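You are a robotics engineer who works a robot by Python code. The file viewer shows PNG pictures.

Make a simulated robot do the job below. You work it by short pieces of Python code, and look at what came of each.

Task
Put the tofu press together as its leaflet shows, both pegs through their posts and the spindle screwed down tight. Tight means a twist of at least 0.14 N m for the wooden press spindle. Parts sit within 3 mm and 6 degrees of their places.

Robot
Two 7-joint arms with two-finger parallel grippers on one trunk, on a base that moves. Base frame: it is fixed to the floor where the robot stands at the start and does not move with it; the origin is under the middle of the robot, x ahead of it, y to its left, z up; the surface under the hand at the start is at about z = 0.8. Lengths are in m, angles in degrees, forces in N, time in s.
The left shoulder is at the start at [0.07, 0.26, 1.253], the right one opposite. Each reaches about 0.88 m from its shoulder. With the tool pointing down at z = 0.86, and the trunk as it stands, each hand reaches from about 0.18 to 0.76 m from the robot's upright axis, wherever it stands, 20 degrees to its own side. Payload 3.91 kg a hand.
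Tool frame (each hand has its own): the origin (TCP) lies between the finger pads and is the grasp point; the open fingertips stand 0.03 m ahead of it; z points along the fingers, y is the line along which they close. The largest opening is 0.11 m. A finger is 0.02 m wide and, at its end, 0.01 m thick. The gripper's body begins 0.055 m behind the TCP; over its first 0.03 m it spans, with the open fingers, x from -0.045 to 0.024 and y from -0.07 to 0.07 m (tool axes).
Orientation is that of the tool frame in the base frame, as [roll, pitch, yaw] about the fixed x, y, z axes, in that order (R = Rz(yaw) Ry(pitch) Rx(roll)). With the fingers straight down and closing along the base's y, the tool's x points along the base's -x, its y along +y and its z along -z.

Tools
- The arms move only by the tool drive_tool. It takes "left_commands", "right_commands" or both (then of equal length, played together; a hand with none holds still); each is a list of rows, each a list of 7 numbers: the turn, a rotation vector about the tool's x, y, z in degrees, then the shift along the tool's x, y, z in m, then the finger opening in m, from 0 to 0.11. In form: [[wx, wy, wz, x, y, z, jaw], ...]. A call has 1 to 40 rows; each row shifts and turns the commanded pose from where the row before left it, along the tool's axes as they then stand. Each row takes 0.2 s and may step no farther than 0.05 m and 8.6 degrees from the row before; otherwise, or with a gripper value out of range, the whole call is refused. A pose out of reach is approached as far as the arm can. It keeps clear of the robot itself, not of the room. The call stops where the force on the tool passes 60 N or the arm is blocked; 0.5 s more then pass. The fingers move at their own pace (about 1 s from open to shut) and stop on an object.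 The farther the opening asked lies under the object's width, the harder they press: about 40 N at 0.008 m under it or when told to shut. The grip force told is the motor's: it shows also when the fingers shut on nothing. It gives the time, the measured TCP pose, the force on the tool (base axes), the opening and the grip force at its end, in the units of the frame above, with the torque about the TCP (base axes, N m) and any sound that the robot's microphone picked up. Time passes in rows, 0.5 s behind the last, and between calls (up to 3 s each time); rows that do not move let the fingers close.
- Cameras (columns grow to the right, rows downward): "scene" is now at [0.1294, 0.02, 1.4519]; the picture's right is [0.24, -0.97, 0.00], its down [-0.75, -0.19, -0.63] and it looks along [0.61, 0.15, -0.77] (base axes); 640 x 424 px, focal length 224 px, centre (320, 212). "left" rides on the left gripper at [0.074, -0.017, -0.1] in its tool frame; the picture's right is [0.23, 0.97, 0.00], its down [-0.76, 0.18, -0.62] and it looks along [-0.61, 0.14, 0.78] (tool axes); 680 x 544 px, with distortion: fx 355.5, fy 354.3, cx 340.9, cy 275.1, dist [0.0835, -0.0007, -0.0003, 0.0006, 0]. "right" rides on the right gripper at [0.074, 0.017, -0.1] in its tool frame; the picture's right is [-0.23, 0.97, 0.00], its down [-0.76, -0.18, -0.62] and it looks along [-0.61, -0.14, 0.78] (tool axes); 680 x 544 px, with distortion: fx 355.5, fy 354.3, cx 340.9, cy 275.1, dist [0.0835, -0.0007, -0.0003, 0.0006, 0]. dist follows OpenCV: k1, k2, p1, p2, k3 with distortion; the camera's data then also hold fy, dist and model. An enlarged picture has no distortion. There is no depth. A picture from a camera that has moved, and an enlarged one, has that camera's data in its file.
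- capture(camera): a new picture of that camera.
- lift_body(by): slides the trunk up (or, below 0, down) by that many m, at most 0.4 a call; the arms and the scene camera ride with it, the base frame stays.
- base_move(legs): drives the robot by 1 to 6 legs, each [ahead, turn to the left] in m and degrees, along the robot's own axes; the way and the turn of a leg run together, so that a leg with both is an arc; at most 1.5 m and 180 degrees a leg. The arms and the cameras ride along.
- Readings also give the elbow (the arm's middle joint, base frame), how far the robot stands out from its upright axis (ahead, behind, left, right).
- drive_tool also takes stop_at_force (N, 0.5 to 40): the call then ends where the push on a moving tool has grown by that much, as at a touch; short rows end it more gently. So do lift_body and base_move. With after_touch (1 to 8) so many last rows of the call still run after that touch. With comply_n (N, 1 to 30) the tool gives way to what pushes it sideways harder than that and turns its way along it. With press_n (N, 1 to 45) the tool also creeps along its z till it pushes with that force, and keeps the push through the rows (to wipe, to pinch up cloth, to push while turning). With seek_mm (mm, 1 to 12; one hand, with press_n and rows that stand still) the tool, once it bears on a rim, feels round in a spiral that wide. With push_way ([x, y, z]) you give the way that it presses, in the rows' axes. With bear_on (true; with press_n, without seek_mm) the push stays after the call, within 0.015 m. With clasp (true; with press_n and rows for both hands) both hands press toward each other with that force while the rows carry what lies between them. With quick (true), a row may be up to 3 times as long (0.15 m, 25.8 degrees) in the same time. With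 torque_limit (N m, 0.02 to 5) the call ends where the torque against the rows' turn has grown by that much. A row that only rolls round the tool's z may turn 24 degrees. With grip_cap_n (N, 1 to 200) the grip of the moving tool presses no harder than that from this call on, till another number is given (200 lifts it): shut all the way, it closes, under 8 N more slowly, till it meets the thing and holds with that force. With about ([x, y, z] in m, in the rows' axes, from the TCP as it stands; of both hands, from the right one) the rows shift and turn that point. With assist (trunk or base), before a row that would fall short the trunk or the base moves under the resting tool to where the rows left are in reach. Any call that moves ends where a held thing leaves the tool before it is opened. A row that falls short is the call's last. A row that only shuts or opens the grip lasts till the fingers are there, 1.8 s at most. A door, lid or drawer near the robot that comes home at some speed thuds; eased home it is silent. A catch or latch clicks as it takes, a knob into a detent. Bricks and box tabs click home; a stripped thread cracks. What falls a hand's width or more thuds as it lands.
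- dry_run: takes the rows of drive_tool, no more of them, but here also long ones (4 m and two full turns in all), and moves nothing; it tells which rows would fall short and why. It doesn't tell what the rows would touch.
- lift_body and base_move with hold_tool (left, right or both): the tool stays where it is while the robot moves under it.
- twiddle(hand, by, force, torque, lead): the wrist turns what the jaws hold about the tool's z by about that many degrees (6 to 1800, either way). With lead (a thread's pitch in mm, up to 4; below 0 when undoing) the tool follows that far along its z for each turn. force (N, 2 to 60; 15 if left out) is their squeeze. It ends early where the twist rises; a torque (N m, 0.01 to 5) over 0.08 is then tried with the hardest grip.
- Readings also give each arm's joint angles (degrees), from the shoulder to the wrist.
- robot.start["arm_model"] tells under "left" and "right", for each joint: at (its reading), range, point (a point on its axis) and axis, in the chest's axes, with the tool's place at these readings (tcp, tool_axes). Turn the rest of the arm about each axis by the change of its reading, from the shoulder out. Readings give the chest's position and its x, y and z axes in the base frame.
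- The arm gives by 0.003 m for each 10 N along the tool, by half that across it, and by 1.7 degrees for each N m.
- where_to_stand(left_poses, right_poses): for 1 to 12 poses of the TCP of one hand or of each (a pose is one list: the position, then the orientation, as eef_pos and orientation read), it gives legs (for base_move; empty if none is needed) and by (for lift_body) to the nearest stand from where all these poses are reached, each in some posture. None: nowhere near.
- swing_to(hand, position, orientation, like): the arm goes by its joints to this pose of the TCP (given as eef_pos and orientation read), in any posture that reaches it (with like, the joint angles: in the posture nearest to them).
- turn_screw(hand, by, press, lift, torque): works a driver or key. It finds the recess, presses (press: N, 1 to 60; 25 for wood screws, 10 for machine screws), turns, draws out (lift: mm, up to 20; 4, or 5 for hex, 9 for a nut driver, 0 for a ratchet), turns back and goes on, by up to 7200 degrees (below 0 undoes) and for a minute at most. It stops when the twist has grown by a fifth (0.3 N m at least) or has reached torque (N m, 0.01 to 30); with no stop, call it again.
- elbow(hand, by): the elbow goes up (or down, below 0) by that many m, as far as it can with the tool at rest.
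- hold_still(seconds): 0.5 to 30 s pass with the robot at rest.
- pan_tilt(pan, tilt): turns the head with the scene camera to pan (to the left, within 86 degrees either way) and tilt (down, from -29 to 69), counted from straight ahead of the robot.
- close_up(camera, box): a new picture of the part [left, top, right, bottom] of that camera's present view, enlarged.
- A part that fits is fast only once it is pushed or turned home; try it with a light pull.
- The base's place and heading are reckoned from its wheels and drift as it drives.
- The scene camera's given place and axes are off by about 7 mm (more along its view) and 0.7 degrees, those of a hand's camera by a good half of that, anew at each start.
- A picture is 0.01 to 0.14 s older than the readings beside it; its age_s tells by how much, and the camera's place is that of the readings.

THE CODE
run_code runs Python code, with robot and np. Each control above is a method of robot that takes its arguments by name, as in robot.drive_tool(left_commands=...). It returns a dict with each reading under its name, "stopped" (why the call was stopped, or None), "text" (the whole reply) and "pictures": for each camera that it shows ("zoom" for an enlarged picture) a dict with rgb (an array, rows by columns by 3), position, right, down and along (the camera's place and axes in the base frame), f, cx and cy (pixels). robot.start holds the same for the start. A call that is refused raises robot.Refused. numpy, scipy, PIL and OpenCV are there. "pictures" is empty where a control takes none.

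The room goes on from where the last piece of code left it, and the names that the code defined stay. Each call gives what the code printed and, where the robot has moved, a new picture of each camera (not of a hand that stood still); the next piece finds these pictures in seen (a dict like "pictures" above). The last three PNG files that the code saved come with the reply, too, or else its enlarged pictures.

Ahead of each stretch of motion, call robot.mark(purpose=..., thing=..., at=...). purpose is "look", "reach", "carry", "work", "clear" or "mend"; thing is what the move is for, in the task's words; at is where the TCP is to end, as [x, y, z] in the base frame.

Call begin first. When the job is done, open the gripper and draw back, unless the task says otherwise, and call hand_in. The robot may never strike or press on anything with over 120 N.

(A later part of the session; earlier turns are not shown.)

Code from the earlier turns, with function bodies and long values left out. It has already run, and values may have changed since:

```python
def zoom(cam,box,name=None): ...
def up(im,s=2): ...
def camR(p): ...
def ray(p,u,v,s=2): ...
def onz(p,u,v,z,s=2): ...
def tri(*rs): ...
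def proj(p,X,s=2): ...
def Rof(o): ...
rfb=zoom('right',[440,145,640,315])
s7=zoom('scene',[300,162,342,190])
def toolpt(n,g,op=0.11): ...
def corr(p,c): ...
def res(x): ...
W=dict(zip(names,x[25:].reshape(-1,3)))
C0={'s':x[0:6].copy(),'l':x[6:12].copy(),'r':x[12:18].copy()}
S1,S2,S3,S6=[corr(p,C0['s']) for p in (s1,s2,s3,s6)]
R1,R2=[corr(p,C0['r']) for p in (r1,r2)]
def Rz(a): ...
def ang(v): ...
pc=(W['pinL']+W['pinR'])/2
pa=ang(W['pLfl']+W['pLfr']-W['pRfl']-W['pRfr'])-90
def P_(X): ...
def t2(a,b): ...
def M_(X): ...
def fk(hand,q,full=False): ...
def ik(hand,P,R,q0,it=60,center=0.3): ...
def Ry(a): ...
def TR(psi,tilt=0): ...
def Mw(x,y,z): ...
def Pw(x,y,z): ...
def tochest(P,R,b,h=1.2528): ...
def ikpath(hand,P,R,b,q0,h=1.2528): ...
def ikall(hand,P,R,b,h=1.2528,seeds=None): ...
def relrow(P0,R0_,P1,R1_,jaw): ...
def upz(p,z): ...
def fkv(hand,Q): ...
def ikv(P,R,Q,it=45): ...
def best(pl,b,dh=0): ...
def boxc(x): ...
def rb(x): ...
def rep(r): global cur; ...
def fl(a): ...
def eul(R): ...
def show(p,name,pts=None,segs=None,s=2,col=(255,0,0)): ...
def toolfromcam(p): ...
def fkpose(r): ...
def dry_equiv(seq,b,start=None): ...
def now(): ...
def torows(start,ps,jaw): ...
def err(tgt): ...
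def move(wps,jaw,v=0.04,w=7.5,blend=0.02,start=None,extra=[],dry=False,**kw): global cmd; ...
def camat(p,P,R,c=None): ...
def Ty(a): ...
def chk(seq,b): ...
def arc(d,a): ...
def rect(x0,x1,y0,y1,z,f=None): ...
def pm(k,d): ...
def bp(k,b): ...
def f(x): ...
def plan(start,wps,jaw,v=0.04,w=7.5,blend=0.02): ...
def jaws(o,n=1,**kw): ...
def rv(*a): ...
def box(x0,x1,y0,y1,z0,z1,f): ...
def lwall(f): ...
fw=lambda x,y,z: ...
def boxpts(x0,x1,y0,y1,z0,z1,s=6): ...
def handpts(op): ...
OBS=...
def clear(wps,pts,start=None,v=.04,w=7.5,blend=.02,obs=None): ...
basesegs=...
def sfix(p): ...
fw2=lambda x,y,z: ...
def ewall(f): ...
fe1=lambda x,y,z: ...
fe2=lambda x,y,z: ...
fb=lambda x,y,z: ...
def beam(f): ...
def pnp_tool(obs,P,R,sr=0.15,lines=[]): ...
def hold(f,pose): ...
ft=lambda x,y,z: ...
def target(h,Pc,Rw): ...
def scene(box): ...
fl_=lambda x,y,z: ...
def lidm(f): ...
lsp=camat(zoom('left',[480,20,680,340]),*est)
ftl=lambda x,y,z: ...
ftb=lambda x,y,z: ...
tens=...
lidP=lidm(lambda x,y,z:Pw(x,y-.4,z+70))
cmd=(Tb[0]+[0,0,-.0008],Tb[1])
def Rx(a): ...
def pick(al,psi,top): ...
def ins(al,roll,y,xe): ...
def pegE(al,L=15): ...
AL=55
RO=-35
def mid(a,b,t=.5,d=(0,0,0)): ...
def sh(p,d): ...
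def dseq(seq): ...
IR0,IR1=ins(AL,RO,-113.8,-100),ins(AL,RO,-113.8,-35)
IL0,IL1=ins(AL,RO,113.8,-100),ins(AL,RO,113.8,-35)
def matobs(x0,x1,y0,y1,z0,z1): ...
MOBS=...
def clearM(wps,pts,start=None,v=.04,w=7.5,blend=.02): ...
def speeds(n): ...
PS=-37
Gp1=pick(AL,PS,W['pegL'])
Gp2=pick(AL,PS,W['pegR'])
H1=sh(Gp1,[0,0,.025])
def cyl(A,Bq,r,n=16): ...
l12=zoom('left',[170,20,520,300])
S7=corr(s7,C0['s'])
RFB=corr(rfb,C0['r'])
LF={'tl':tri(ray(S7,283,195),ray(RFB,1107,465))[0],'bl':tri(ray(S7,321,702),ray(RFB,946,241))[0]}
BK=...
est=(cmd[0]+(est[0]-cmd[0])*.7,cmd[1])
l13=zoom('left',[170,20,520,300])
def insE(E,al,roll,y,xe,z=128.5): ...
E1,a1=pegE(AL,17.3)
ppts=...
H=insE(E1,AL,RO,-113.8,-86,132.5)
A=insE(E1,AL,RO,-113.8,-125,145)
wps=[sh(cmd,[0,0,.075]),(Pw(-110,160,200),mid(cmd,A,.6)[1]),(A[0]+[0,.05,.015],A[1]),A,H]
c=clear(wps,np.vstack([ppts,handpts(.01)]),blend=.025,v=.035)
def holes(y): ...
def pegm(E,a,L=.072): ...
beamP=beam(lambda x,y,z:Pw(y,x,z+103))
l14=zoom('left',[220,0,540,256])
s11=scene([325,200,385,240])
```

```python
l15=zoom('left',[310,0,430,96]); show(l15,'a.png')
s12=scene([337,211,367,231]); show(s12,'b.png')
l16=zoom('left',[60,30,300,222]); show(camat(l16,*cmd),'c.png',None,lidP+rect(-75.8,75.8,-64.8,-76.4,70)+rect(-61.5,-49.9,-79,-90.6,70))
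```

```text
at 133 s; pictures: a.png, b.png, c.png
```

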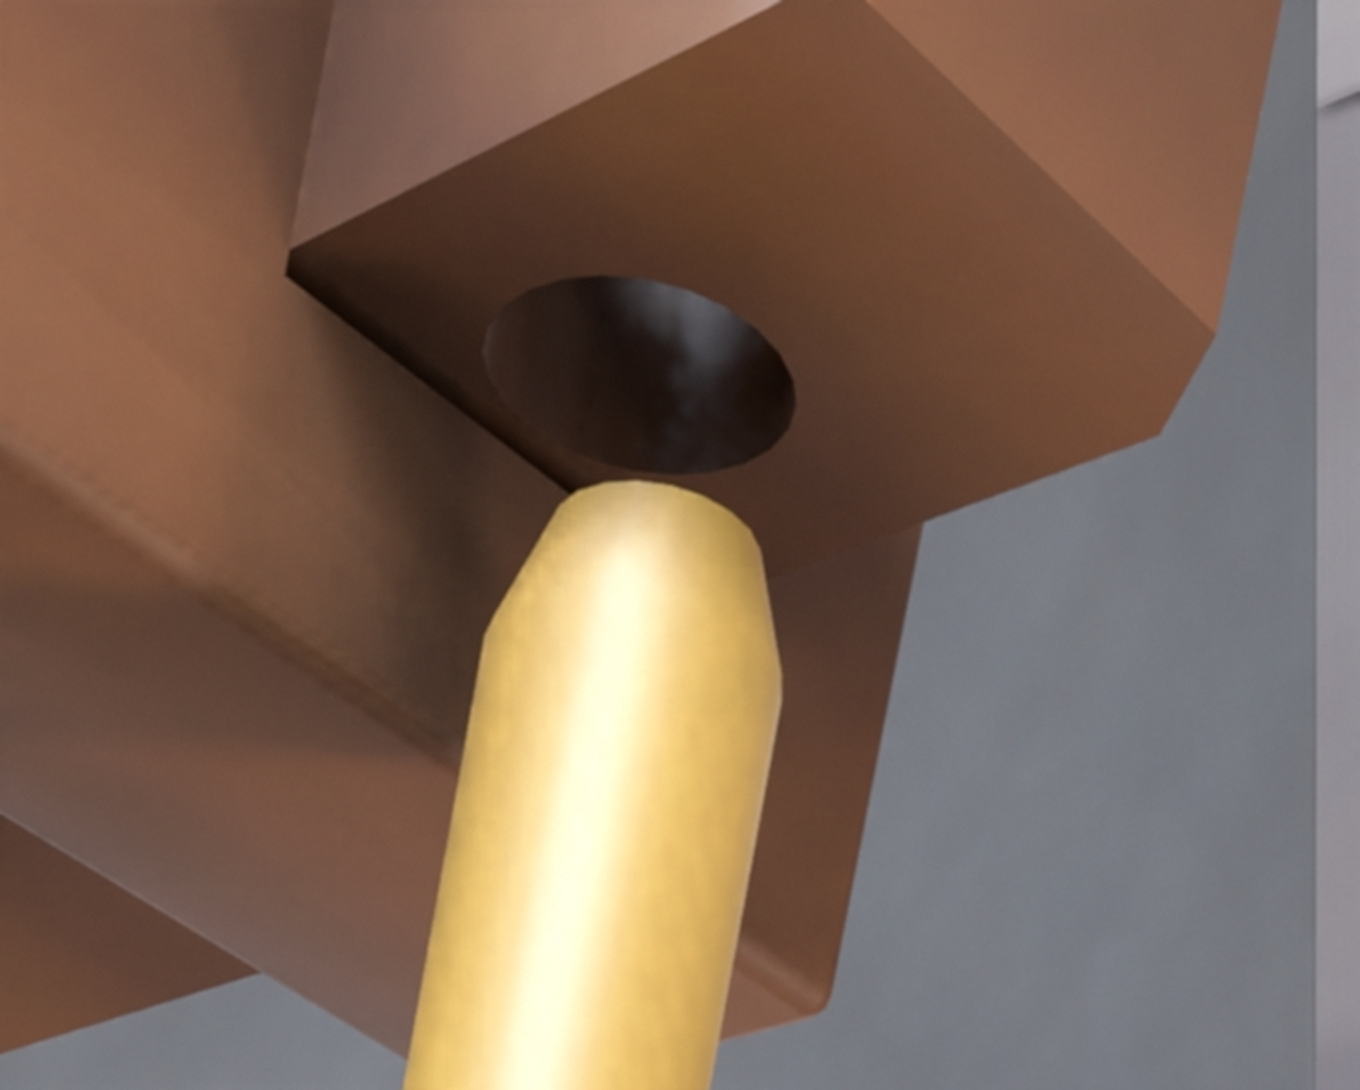

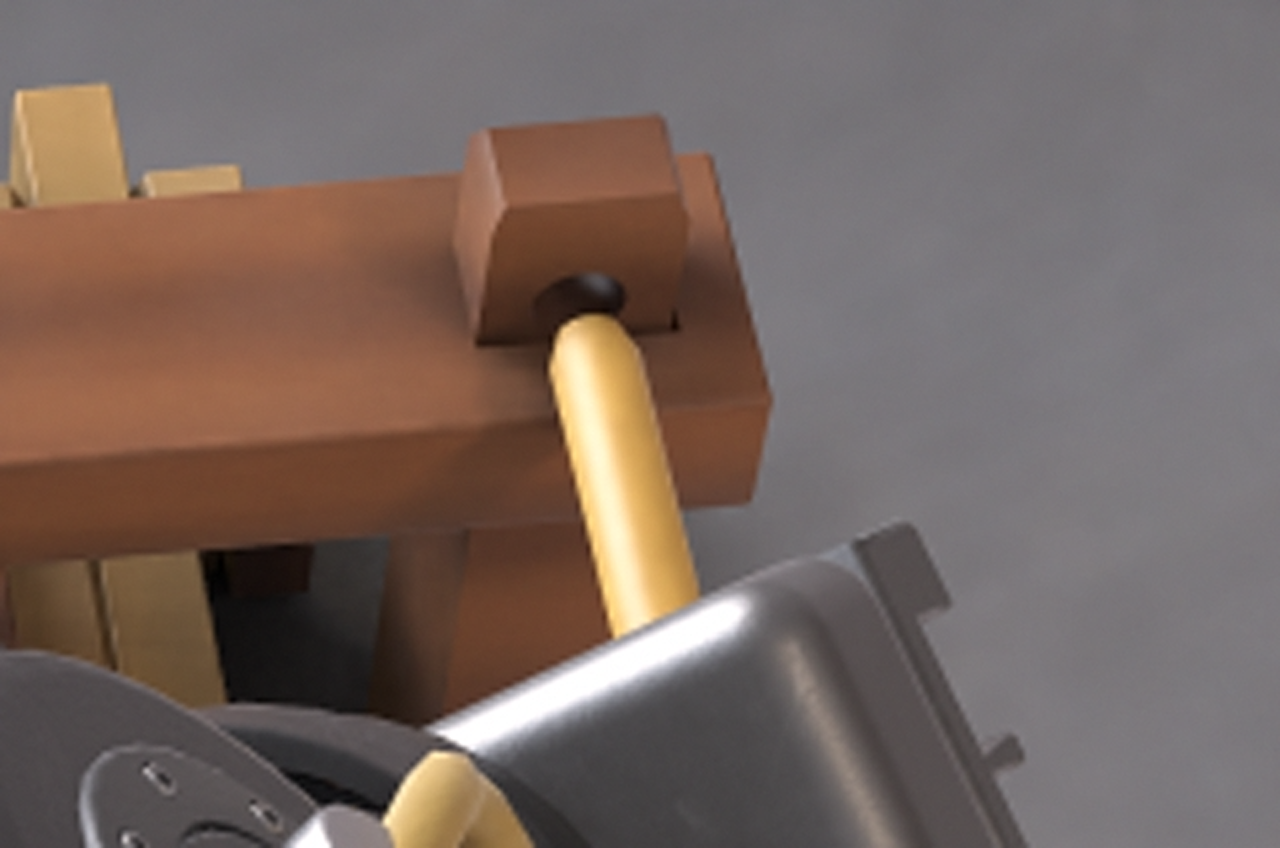

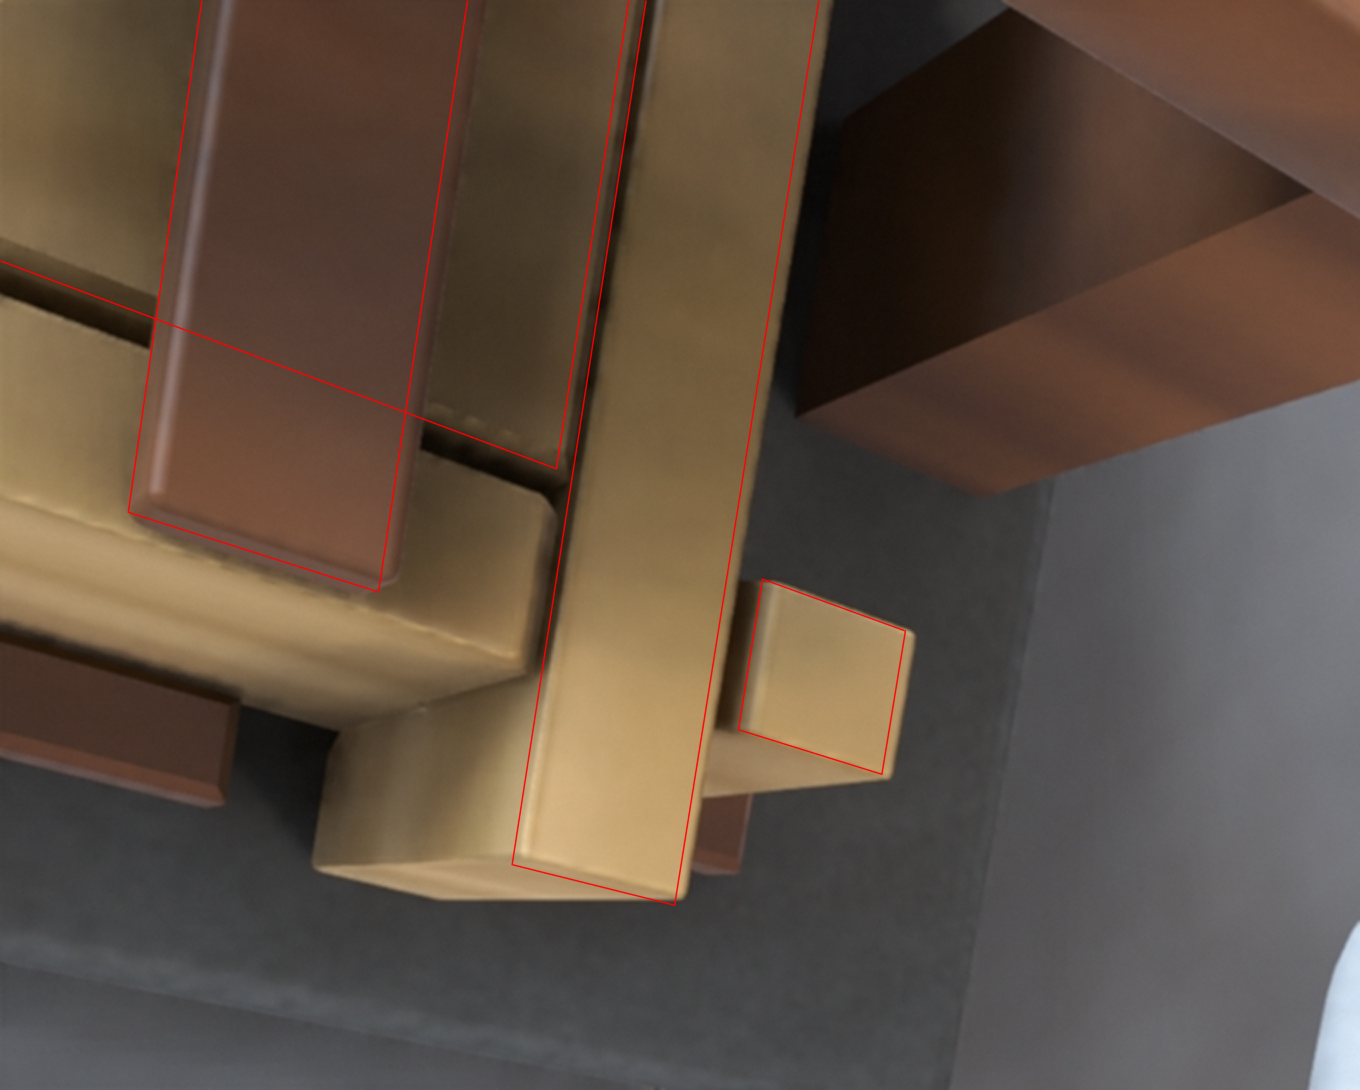

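```python
est=pnp_tool([(l16,Pw(-15.5,-103,0),(797,416)),(l16,Pw(-15.5,-124.8,0),(985,497)),(l16,Pw(-61.5,-90.6,70),(890,779)),(l16,Pw(-49.9,-90.6,70),(916,632)),(l16,Pw(-71.55,-55.75,9.8),(212,808)),(l14,Pw(-6.7,-113.8,128.5),(626.5,140.5))],*cmd)
La,Lb=camat(l15,*est),camat(l14,*est)
X,e=tri(ray(La,639,374),ray(s12,580,301));print('hole',P_(X),e)
X,e=tri(ray(La,632,662),ray(s12,596.5,361));print('shoulder',P_(X),e)
X,e=tri(ray(La,654,543),ray(s12,590,333));print('tip',P_(X),e)
def plane(r1_,r2_): n=np.cross(r1_[1],r2_[1]);n/=np.linalg.norm(n);return n,n@r1_[0]
def axis(pl1,pl2,xs):
    ex=Rz(pa)[:,0];return [np.linalg.solve(np.array([pl1[0],pl2[0],ex]),[pl1[1],pl2[1],ex@pc+x/1000]) for x in xs]
p1=plane(ray(La,632,662),ray(Lb,520,812));p2=plane(ray(s12,596.5,361),ray(s12,651.5,603))
ax=axis(p1,p2,[-86,-50,-14]);print([P_(a) for a in ax]);print([((a-est[0])@est[1]*1000).round(1) for a in ax])
print('nominal',P_(est[0]+est[1]@E1),P_(est[0]+est[1]@(E1+a1*.072)))
def wid(p,a,b,X): return np.arccos(ray(p,*a)[1]@ray(p,*b)[1])*np.linalg.norm(np.cross(X-p['position'],[1,0,0]))*1000,np.arccos(ray(p,*a)[1]@ray(p,*b)[1])*np.linalg.norm(X-p['position'])*1000
print(wid(La,(483,636),(782,690),Pw(-19,-113.5,131.5)),wid(Lb,(463,803),(577,822),Pw(-70,-113.5,131.5)),wid(La,(483,345),(796,400),Pw(-6.7,-113.8,128.5)))
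```

```text
pnp d mm [ 0.88  0.09 -1.38] deg [-0.26  0.2   0.2 ] rms 3.97
hole [  -6.2 -114.3  127.5] [0.3, 0.3]
shoulder [ -16.7 -113.8  130.5] [0.3, 0.3]
tip [ -12.8 -113.8  130.4] [0.3, 0.3]
[array([ -86. , -113.2,  131.5]), array([ -50. , -113.6,  130.8]), array([ -14. , -114. ,  130.1])]
[array([-2.9, -0.2, 16.8]), array([26.2, -0.2, 38. ]), array([55.2, -0.1, 59.3])]
nominal [ -85.1 -113.8  131.1] [ -13.1 -113.5  130.9]
(np.float64(8.83429148410509), np.float64(9.95915992312607)) (np.float64(10.25727970744754), np.float64(10.378305939954776)) (np.float64(9.102168832733565), np.float64(10.608565583670178))
at 133 s; pictures: none, as the robot has not moved
```

```python
Dp=lambda *a: Rz(pa)@np.array(a,float)/1000
tip=E1+a1*.072
Rn=rv(*(Rz(pa)@[0,-.5,0]))@cmd[1];P0=cmd[0]+cmd[1]@tip-Rn@tip
robot.mark(purpose='work',thing='first peg through the right post',at=fl(P0+Dp(49,-.5,-2.7)))
c0=cmd;est0=est
r=move([(P0+Dp(3,-.5,-2.7),Rn),(P0+Dp(49,-.5,-2.7),Rn)],0.0,v=0.0035,blend=0,stop_at_force=6)
s11=scene([325,195,385,235]); show(s11,'c.png',None,cyl(Pw(-36.1,-113.8,128.2),Pw(36.1,-113.8,128.2),.005)+tens[8:12])
l14=zoom('left',[220,0,540,290]); show(camat(l14,*cmd),'a.png',None,holes(-113.8)+pegm(E1,a1)+tens[8:12])
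```

```text
t 137.2 pos [0.6225, -0.1655, 0.9666] ori [139.2, -28.0, 23.1] F [-0.7, -0.5, -1.8] T [0.03, 0.08, 0.02] open 0.0084 grip 39.9 q [64.1, 20.1, -100.3, 97.7, -21.7, -58.8, -20.5] elb [0.5596, 0.2055, 1.21] stopped None
["left joints allow a turn about the tool's z of: [200.0, -220.0]"]
  tool err mm [-0.99 -0.76 -1.63] deg [-0.19  0.36 -0.03]
at 137 s; pictures: scene, left, c.png, a.png
```

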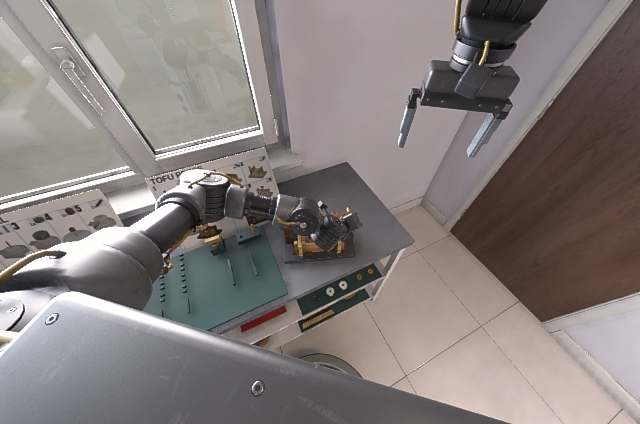

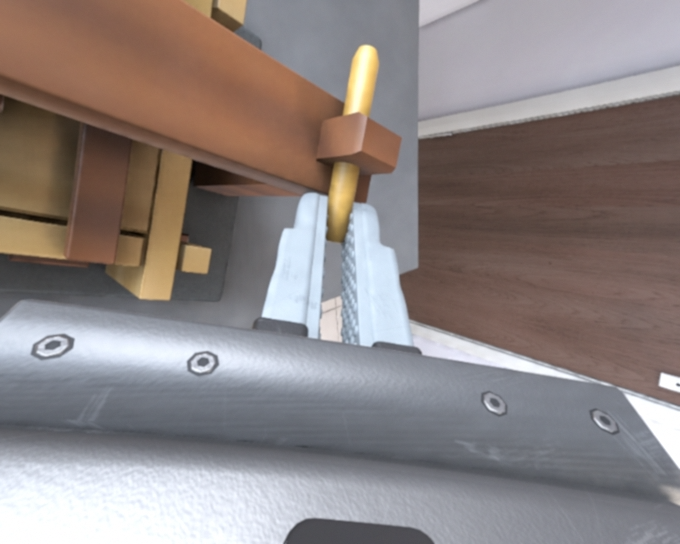

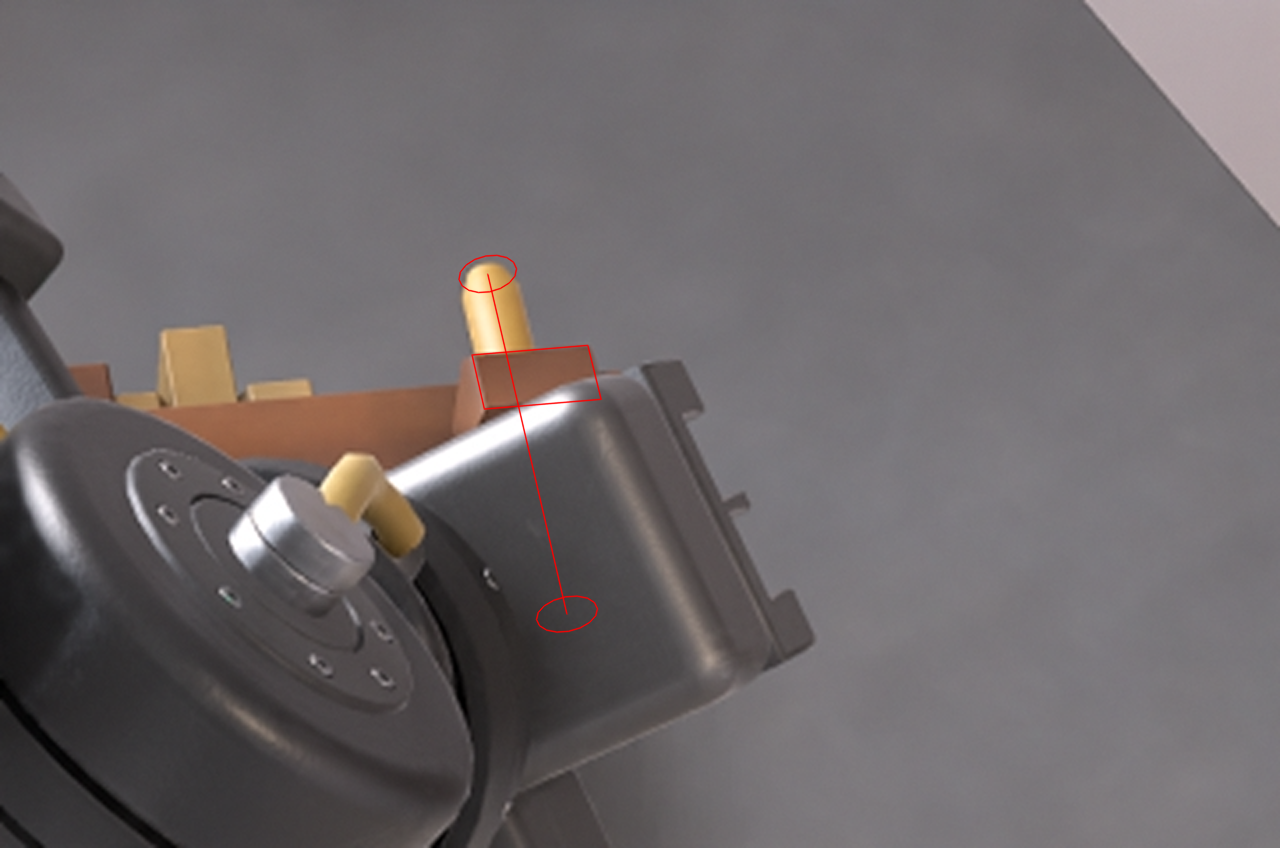

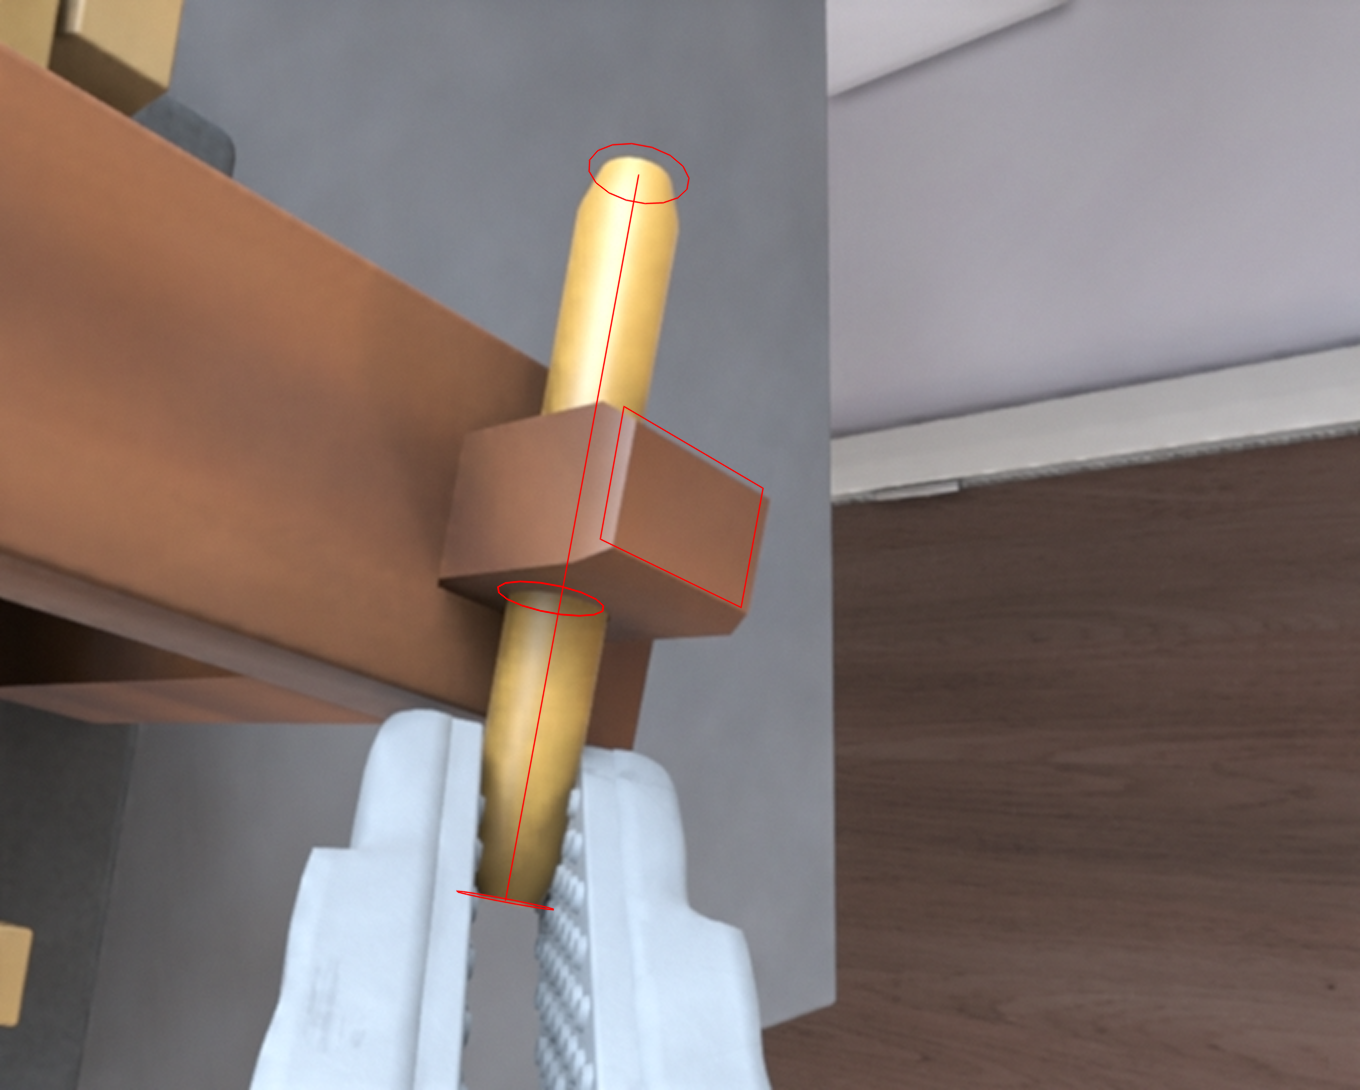

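```python
OBS.update(pegR=(-36.5,36.5,-119,-108.6,123,133.5));MOBS.pop('pegL')
H2=sh(Gp2,[0,0,.025])
Bk=sh(cmd,Dp(-50,3,10))
wps=[Bk,(Pw(-115,140,195),mid(Gp2,cmd,.55)[1]),(Gp2[0]+[-.005,0,.085],Gp2[1]),H2]
c=clear(wps,handpts(.022),blend=.025,v=.035);print(c,clearM(wps,handpts(.022),blend=.025,v=.035))
robot.mark(purpose='clear',thing='first peg',at=fl(Bk[0]))
jaws(0.022)
robot.mark(purpose='reach',thing='second peg',at=fl(Gp2[0]))
if c['tenL']>15: move(wps,0.022,blend=.025,v=.035)
l12=zoom('left',[170,20,520,300]); show(camat(l12,*cmd),'a.png',None,cyl(W['pegL']-[0,0,.046],W['pegL']-[0,0,.047],.0055)+cyl(W['pegR'],W['pegR']-[0,0,.047],.005))
s11=scene([265,185,371,255]); show(s11,'c.png',None,cyl(Pw(-36.1,-113.8,128.2),Pw(36.1,-113.8,128.2),.0035))
```

```text
{'postL': 69.6, 'postR': 15.1, 'tenL': 54.4, 'tenR': 16.0, 'wallN': 40.0, 'wallF': 85.8, 'endR': 45.9, 'endL': 77.1, 'lid': 48.6, 'knob': 74.7, 'beam': 4.7, 'pegR': 2.3, 'leaflet': 62.7} {'spindle': 47.2, 'pegR': 10.5, 'block': 51.8, 'mat': 71.5}
t 137.8 pos [0.6228, -0.1655, 0.9665] ori [139.0, -28.4, 23.3] F [1.0, 0.1, 0.5] T [-0.02, 0.02, -0.04] open 0.0228 grip 0.1 q [64.2, 20.1, -101.0, 97.7, -20.5, -59.1, -21.0] elb [0.5596, 0.2055, 1.21] stopped None
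["left joints allow a turn about the tool's z of: [200.0, -220.0]"]
t 143.2 pos [0.7009, 0.2021, 0.9151] ori [-179.8, 55.0, 143.4] F [0.4, 0.7, 0.0] T [-0.01, 0.02, 0.01] open 0.0228 grip 0.0 q [50.2, 63.9, -106.4, 95.7, 20.3, -16.8, 76.1] elb [0.4584, 0.473, 1.2443] stopped None
["left joints allow a turn about the tool's z of: [260.0, -100.0]"]
  tool err mm [ 1.54 -0.28 -1.15] deg [-0.1   0.1   0.21]
at 143 s; pictures: scene, left, a.png, c.png
```

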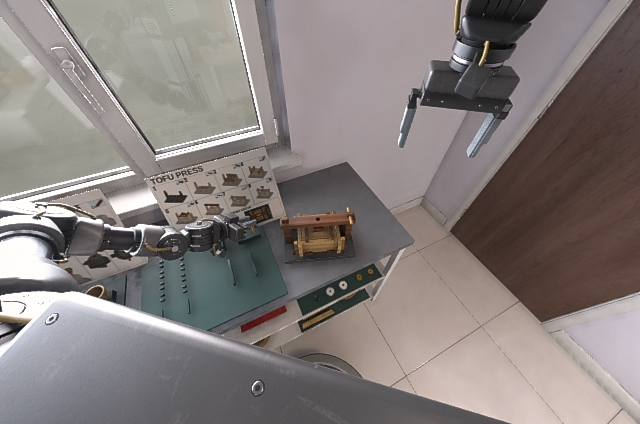

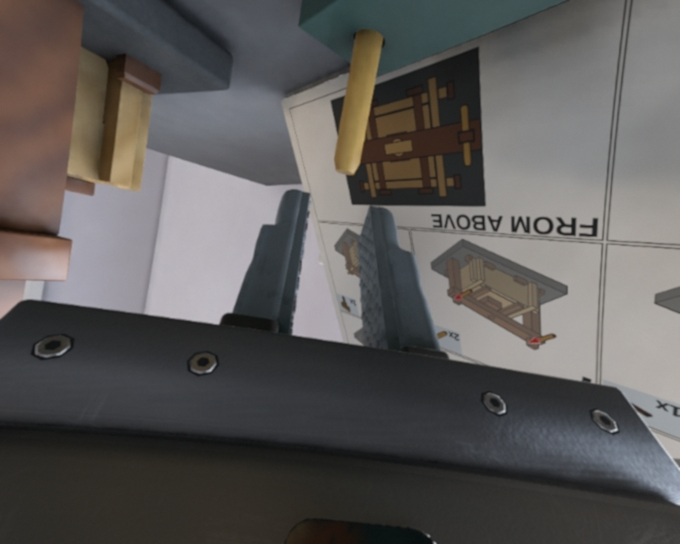

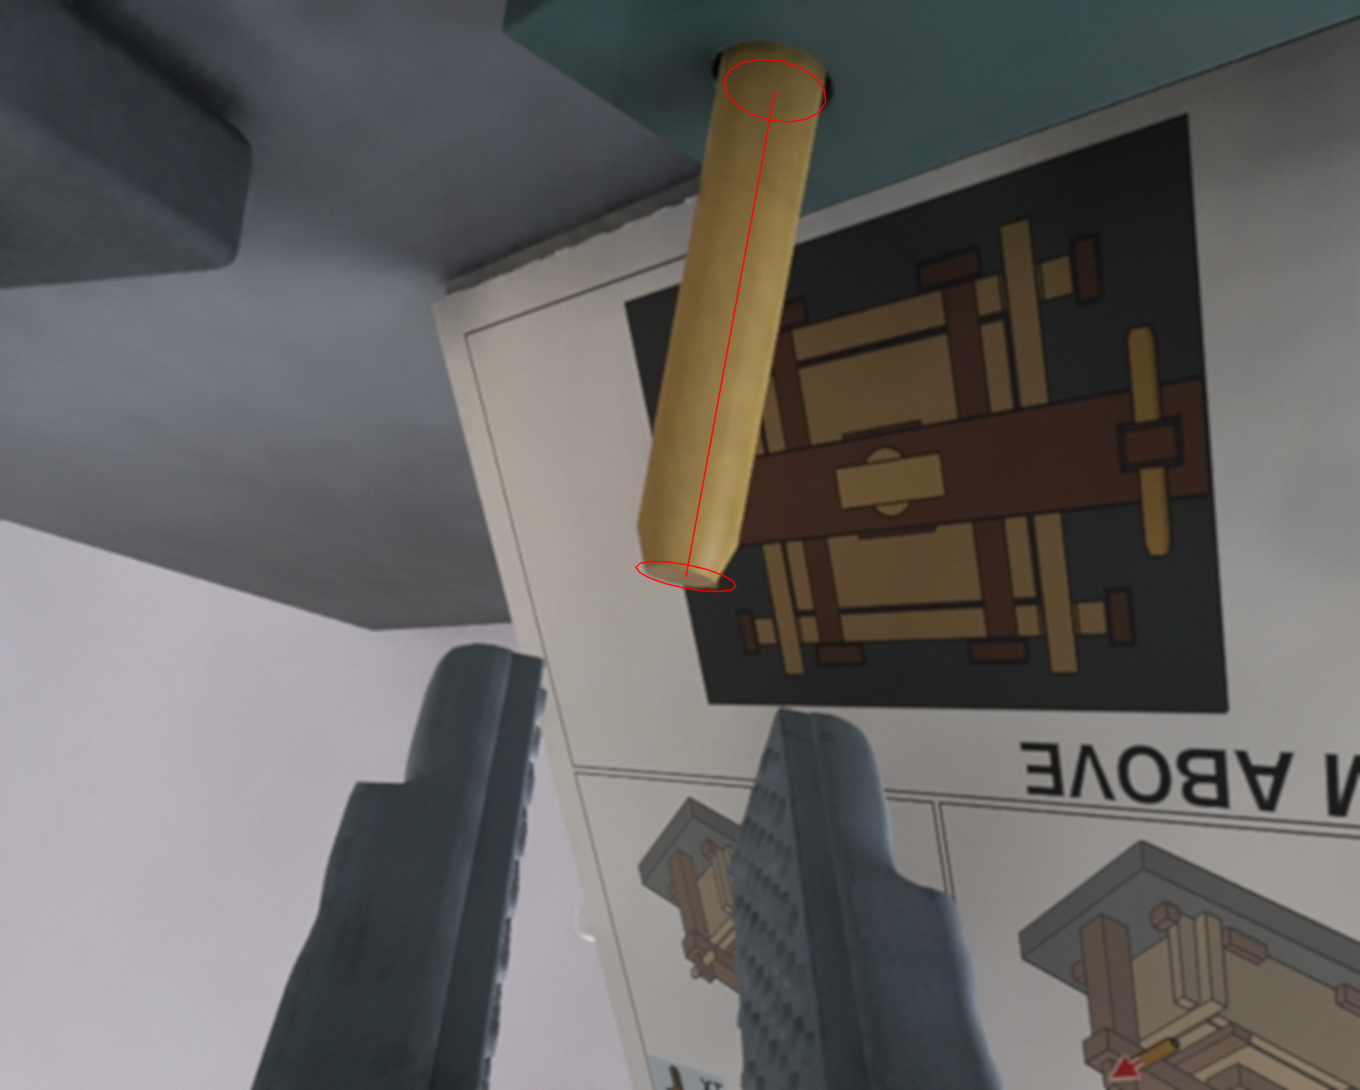

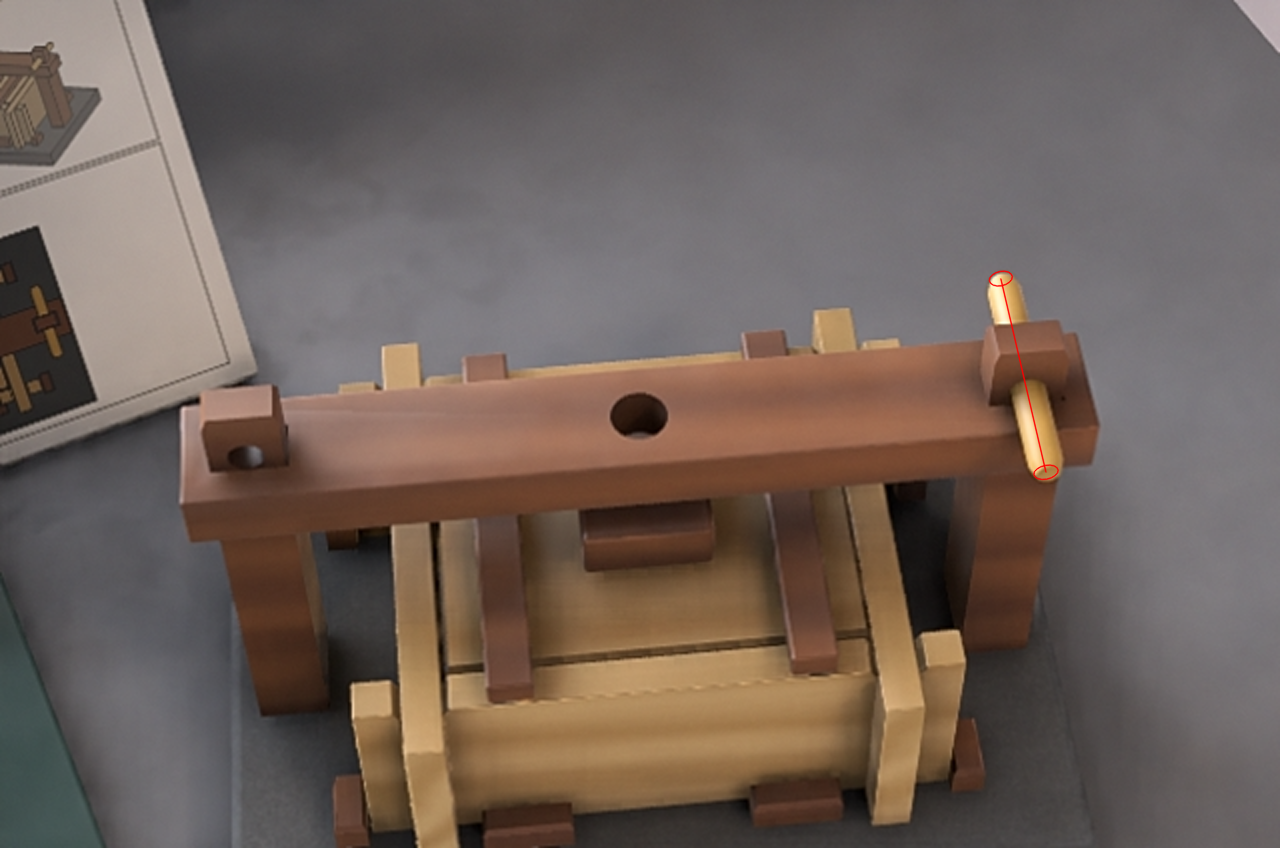

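```python
r=move([sh(Gp2,[0,0,-.0015])],0.022,v=0.01,start=(cmd[0]+Rz(PS)@[.0008,.0004,0],cmd[1]))
jaws(0.0,2)
l13=zoom('left',[170,20,520,300]); show(camat(l13,*cmd),'a.png',list(LF.values())+list(BK.values()),cyl(W['pegL']-[0,0,.0469],W['pegL']-[0,0,.047],.0057)+cyl(W['pegR'],W['pegR']-[0,0,.047],.005))
```

```text
t 145.0 pos [0.6979, 0.2022, 0.8873] ori [-179.9, 54.9, 143.3] F [-0.3, -0.1, 0.3] T [0.01, 0.0, 0.02] open 0.0228 grip 0.0 q [46.9, 61.1, -106.2, 90.9, 23.0, -15.0, 75.9] elb [0.4604, 0.4653, 1.2248] stopped None
["left joints allow a turn about the tool's z of: [260.0, -100.0]"]
  tool err mm [-1.59 -0.36 -1.75] deg [-0.13  0.12  0.28]
t 145.9 pos [0.6965, 0.2037, 0.8886] ori [-179.8, 54.9, 143.4] F [-0.1, 0.1, 1.2] T [0.02, 0.0, 0.02] open 0.0085 grip 40.4 q [46.9, 61.2, -106.1, 91.1, 23.0, -15.0, 75.9] elb [0.4604, 0.4653, 1.2248] stopped None
["left joints allow a turn about the tool's z of: [260.0, -100.0]"]
at 146 s; pictures: scene, left, a.png
```

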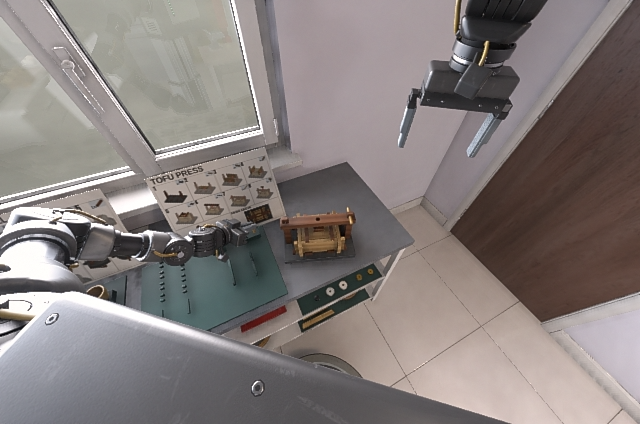

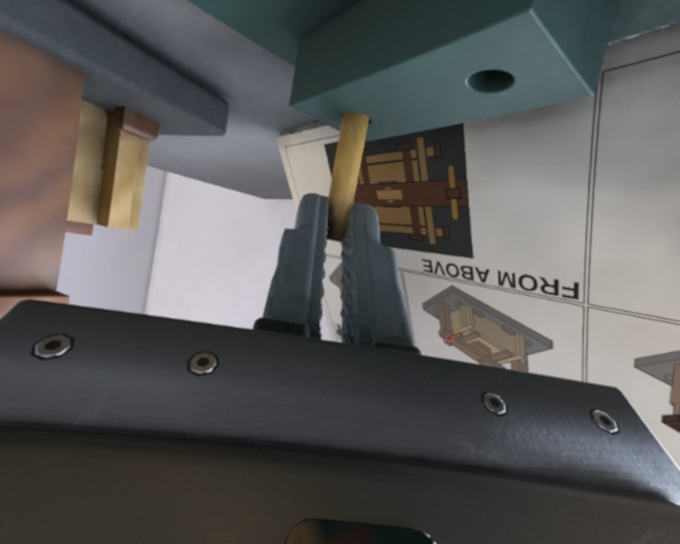

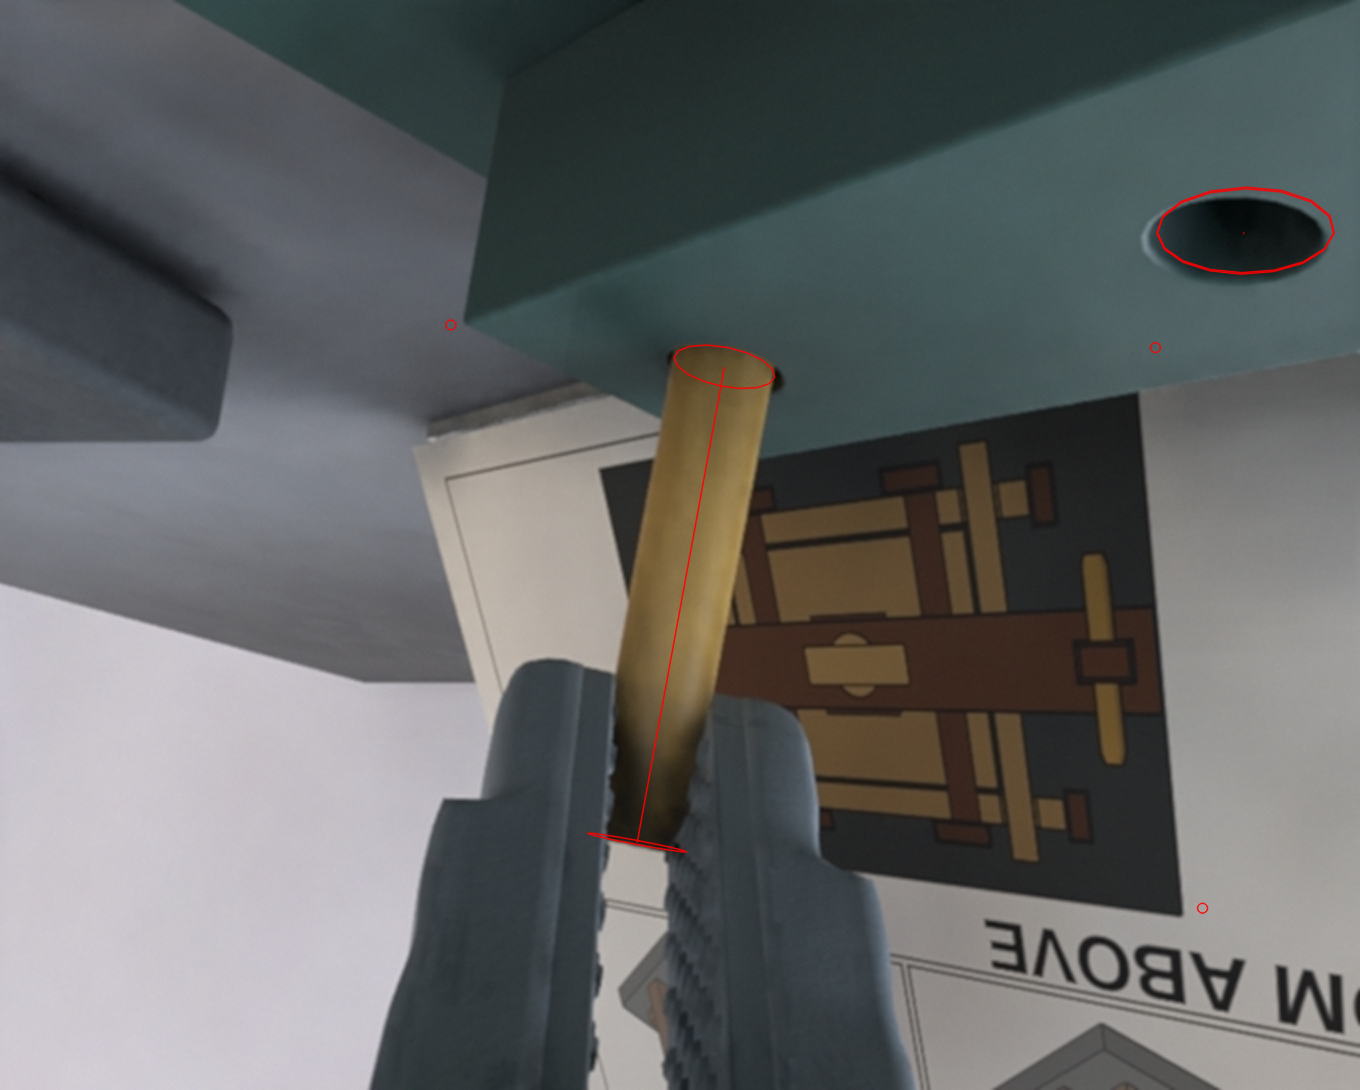

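```python
E2,a2=pegE(AL,16.6)
H=insE(E2,AL,RO,113.8,-86,132.5)
A=insE(E2,AL,RO,113.8,-125,145)
wps=[sh(cmd,[0,0,.07]),(Pw(-95,185,175),mid(cmd,A,.75)[1]),A,H]
c=clear(wps,np.vstack([ppts,handpts(.01)]),blend=.025,v=.035);print(c,clearM(wps,handpts(.01),blend=.025,v=.035))
robot.mark(purpose='carry',thing='second peg through the left post',at=fl(insE(E2,AL,RO,113.8,-36)[0]))
if c['beam']>3 and c['tenL']>5: move(wps,0.0,blend=.025,v=.035)
l14=zoom('left',[220,0,540,256]); show(camat(l14,*cmd),'a.png')
s12=scene([268,208,316,240]); show(s12,'b.png')
l16=zoom('left',[0,0,680,400]); show(camat(l16,*cmd),'c.png',None,holes(113.8)+pegm(E2,a2)+tens[0:4]+beamP+rect(-75.8,75.8,64.8,76.4,70)+rect(-61.5,-49.9,79,90.6,70)+basesegs[-8:])
```

```text
{'postL': 25.4, 'postR': 210.2, 'tenL': 8.0, 'tenR': 211.6, 'wallN': 55.4, 'wallF': 89.2, 'endR': 169.0, 'endL': 59.0, 'lid': 62.4, 'knob': 99.1, 'beam': 5.4, 'pegR': 207.8, 'leaflet': 36.7} {'spindle': 29.1, 'pegR': 0.0, 'block': 28.5, 'mat': 48.2}
t 151.1 pos [0.5671, 0.0624, 0.9704] ori [139.5, -27.8, 23.1] F [0.6, -0.2, -0.2] T [-0.01, 0.0, -0.03] open 0.0086 grip 40.3 q [55.5, 54.5, -112.9, 126.1, 22.0, -55.7, -60.0] elb [0.4958, 0.4226, 1.2284] stopped None
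["left joints allow a turn about the tool's z of: [110.0, -230.0]"]
  tool err mm [-1.3  -0.12 -2.08] deg [-0.01  0.36  0.15]
at 151 s; pictures: scene, left, a.png, b.png, c.png
```

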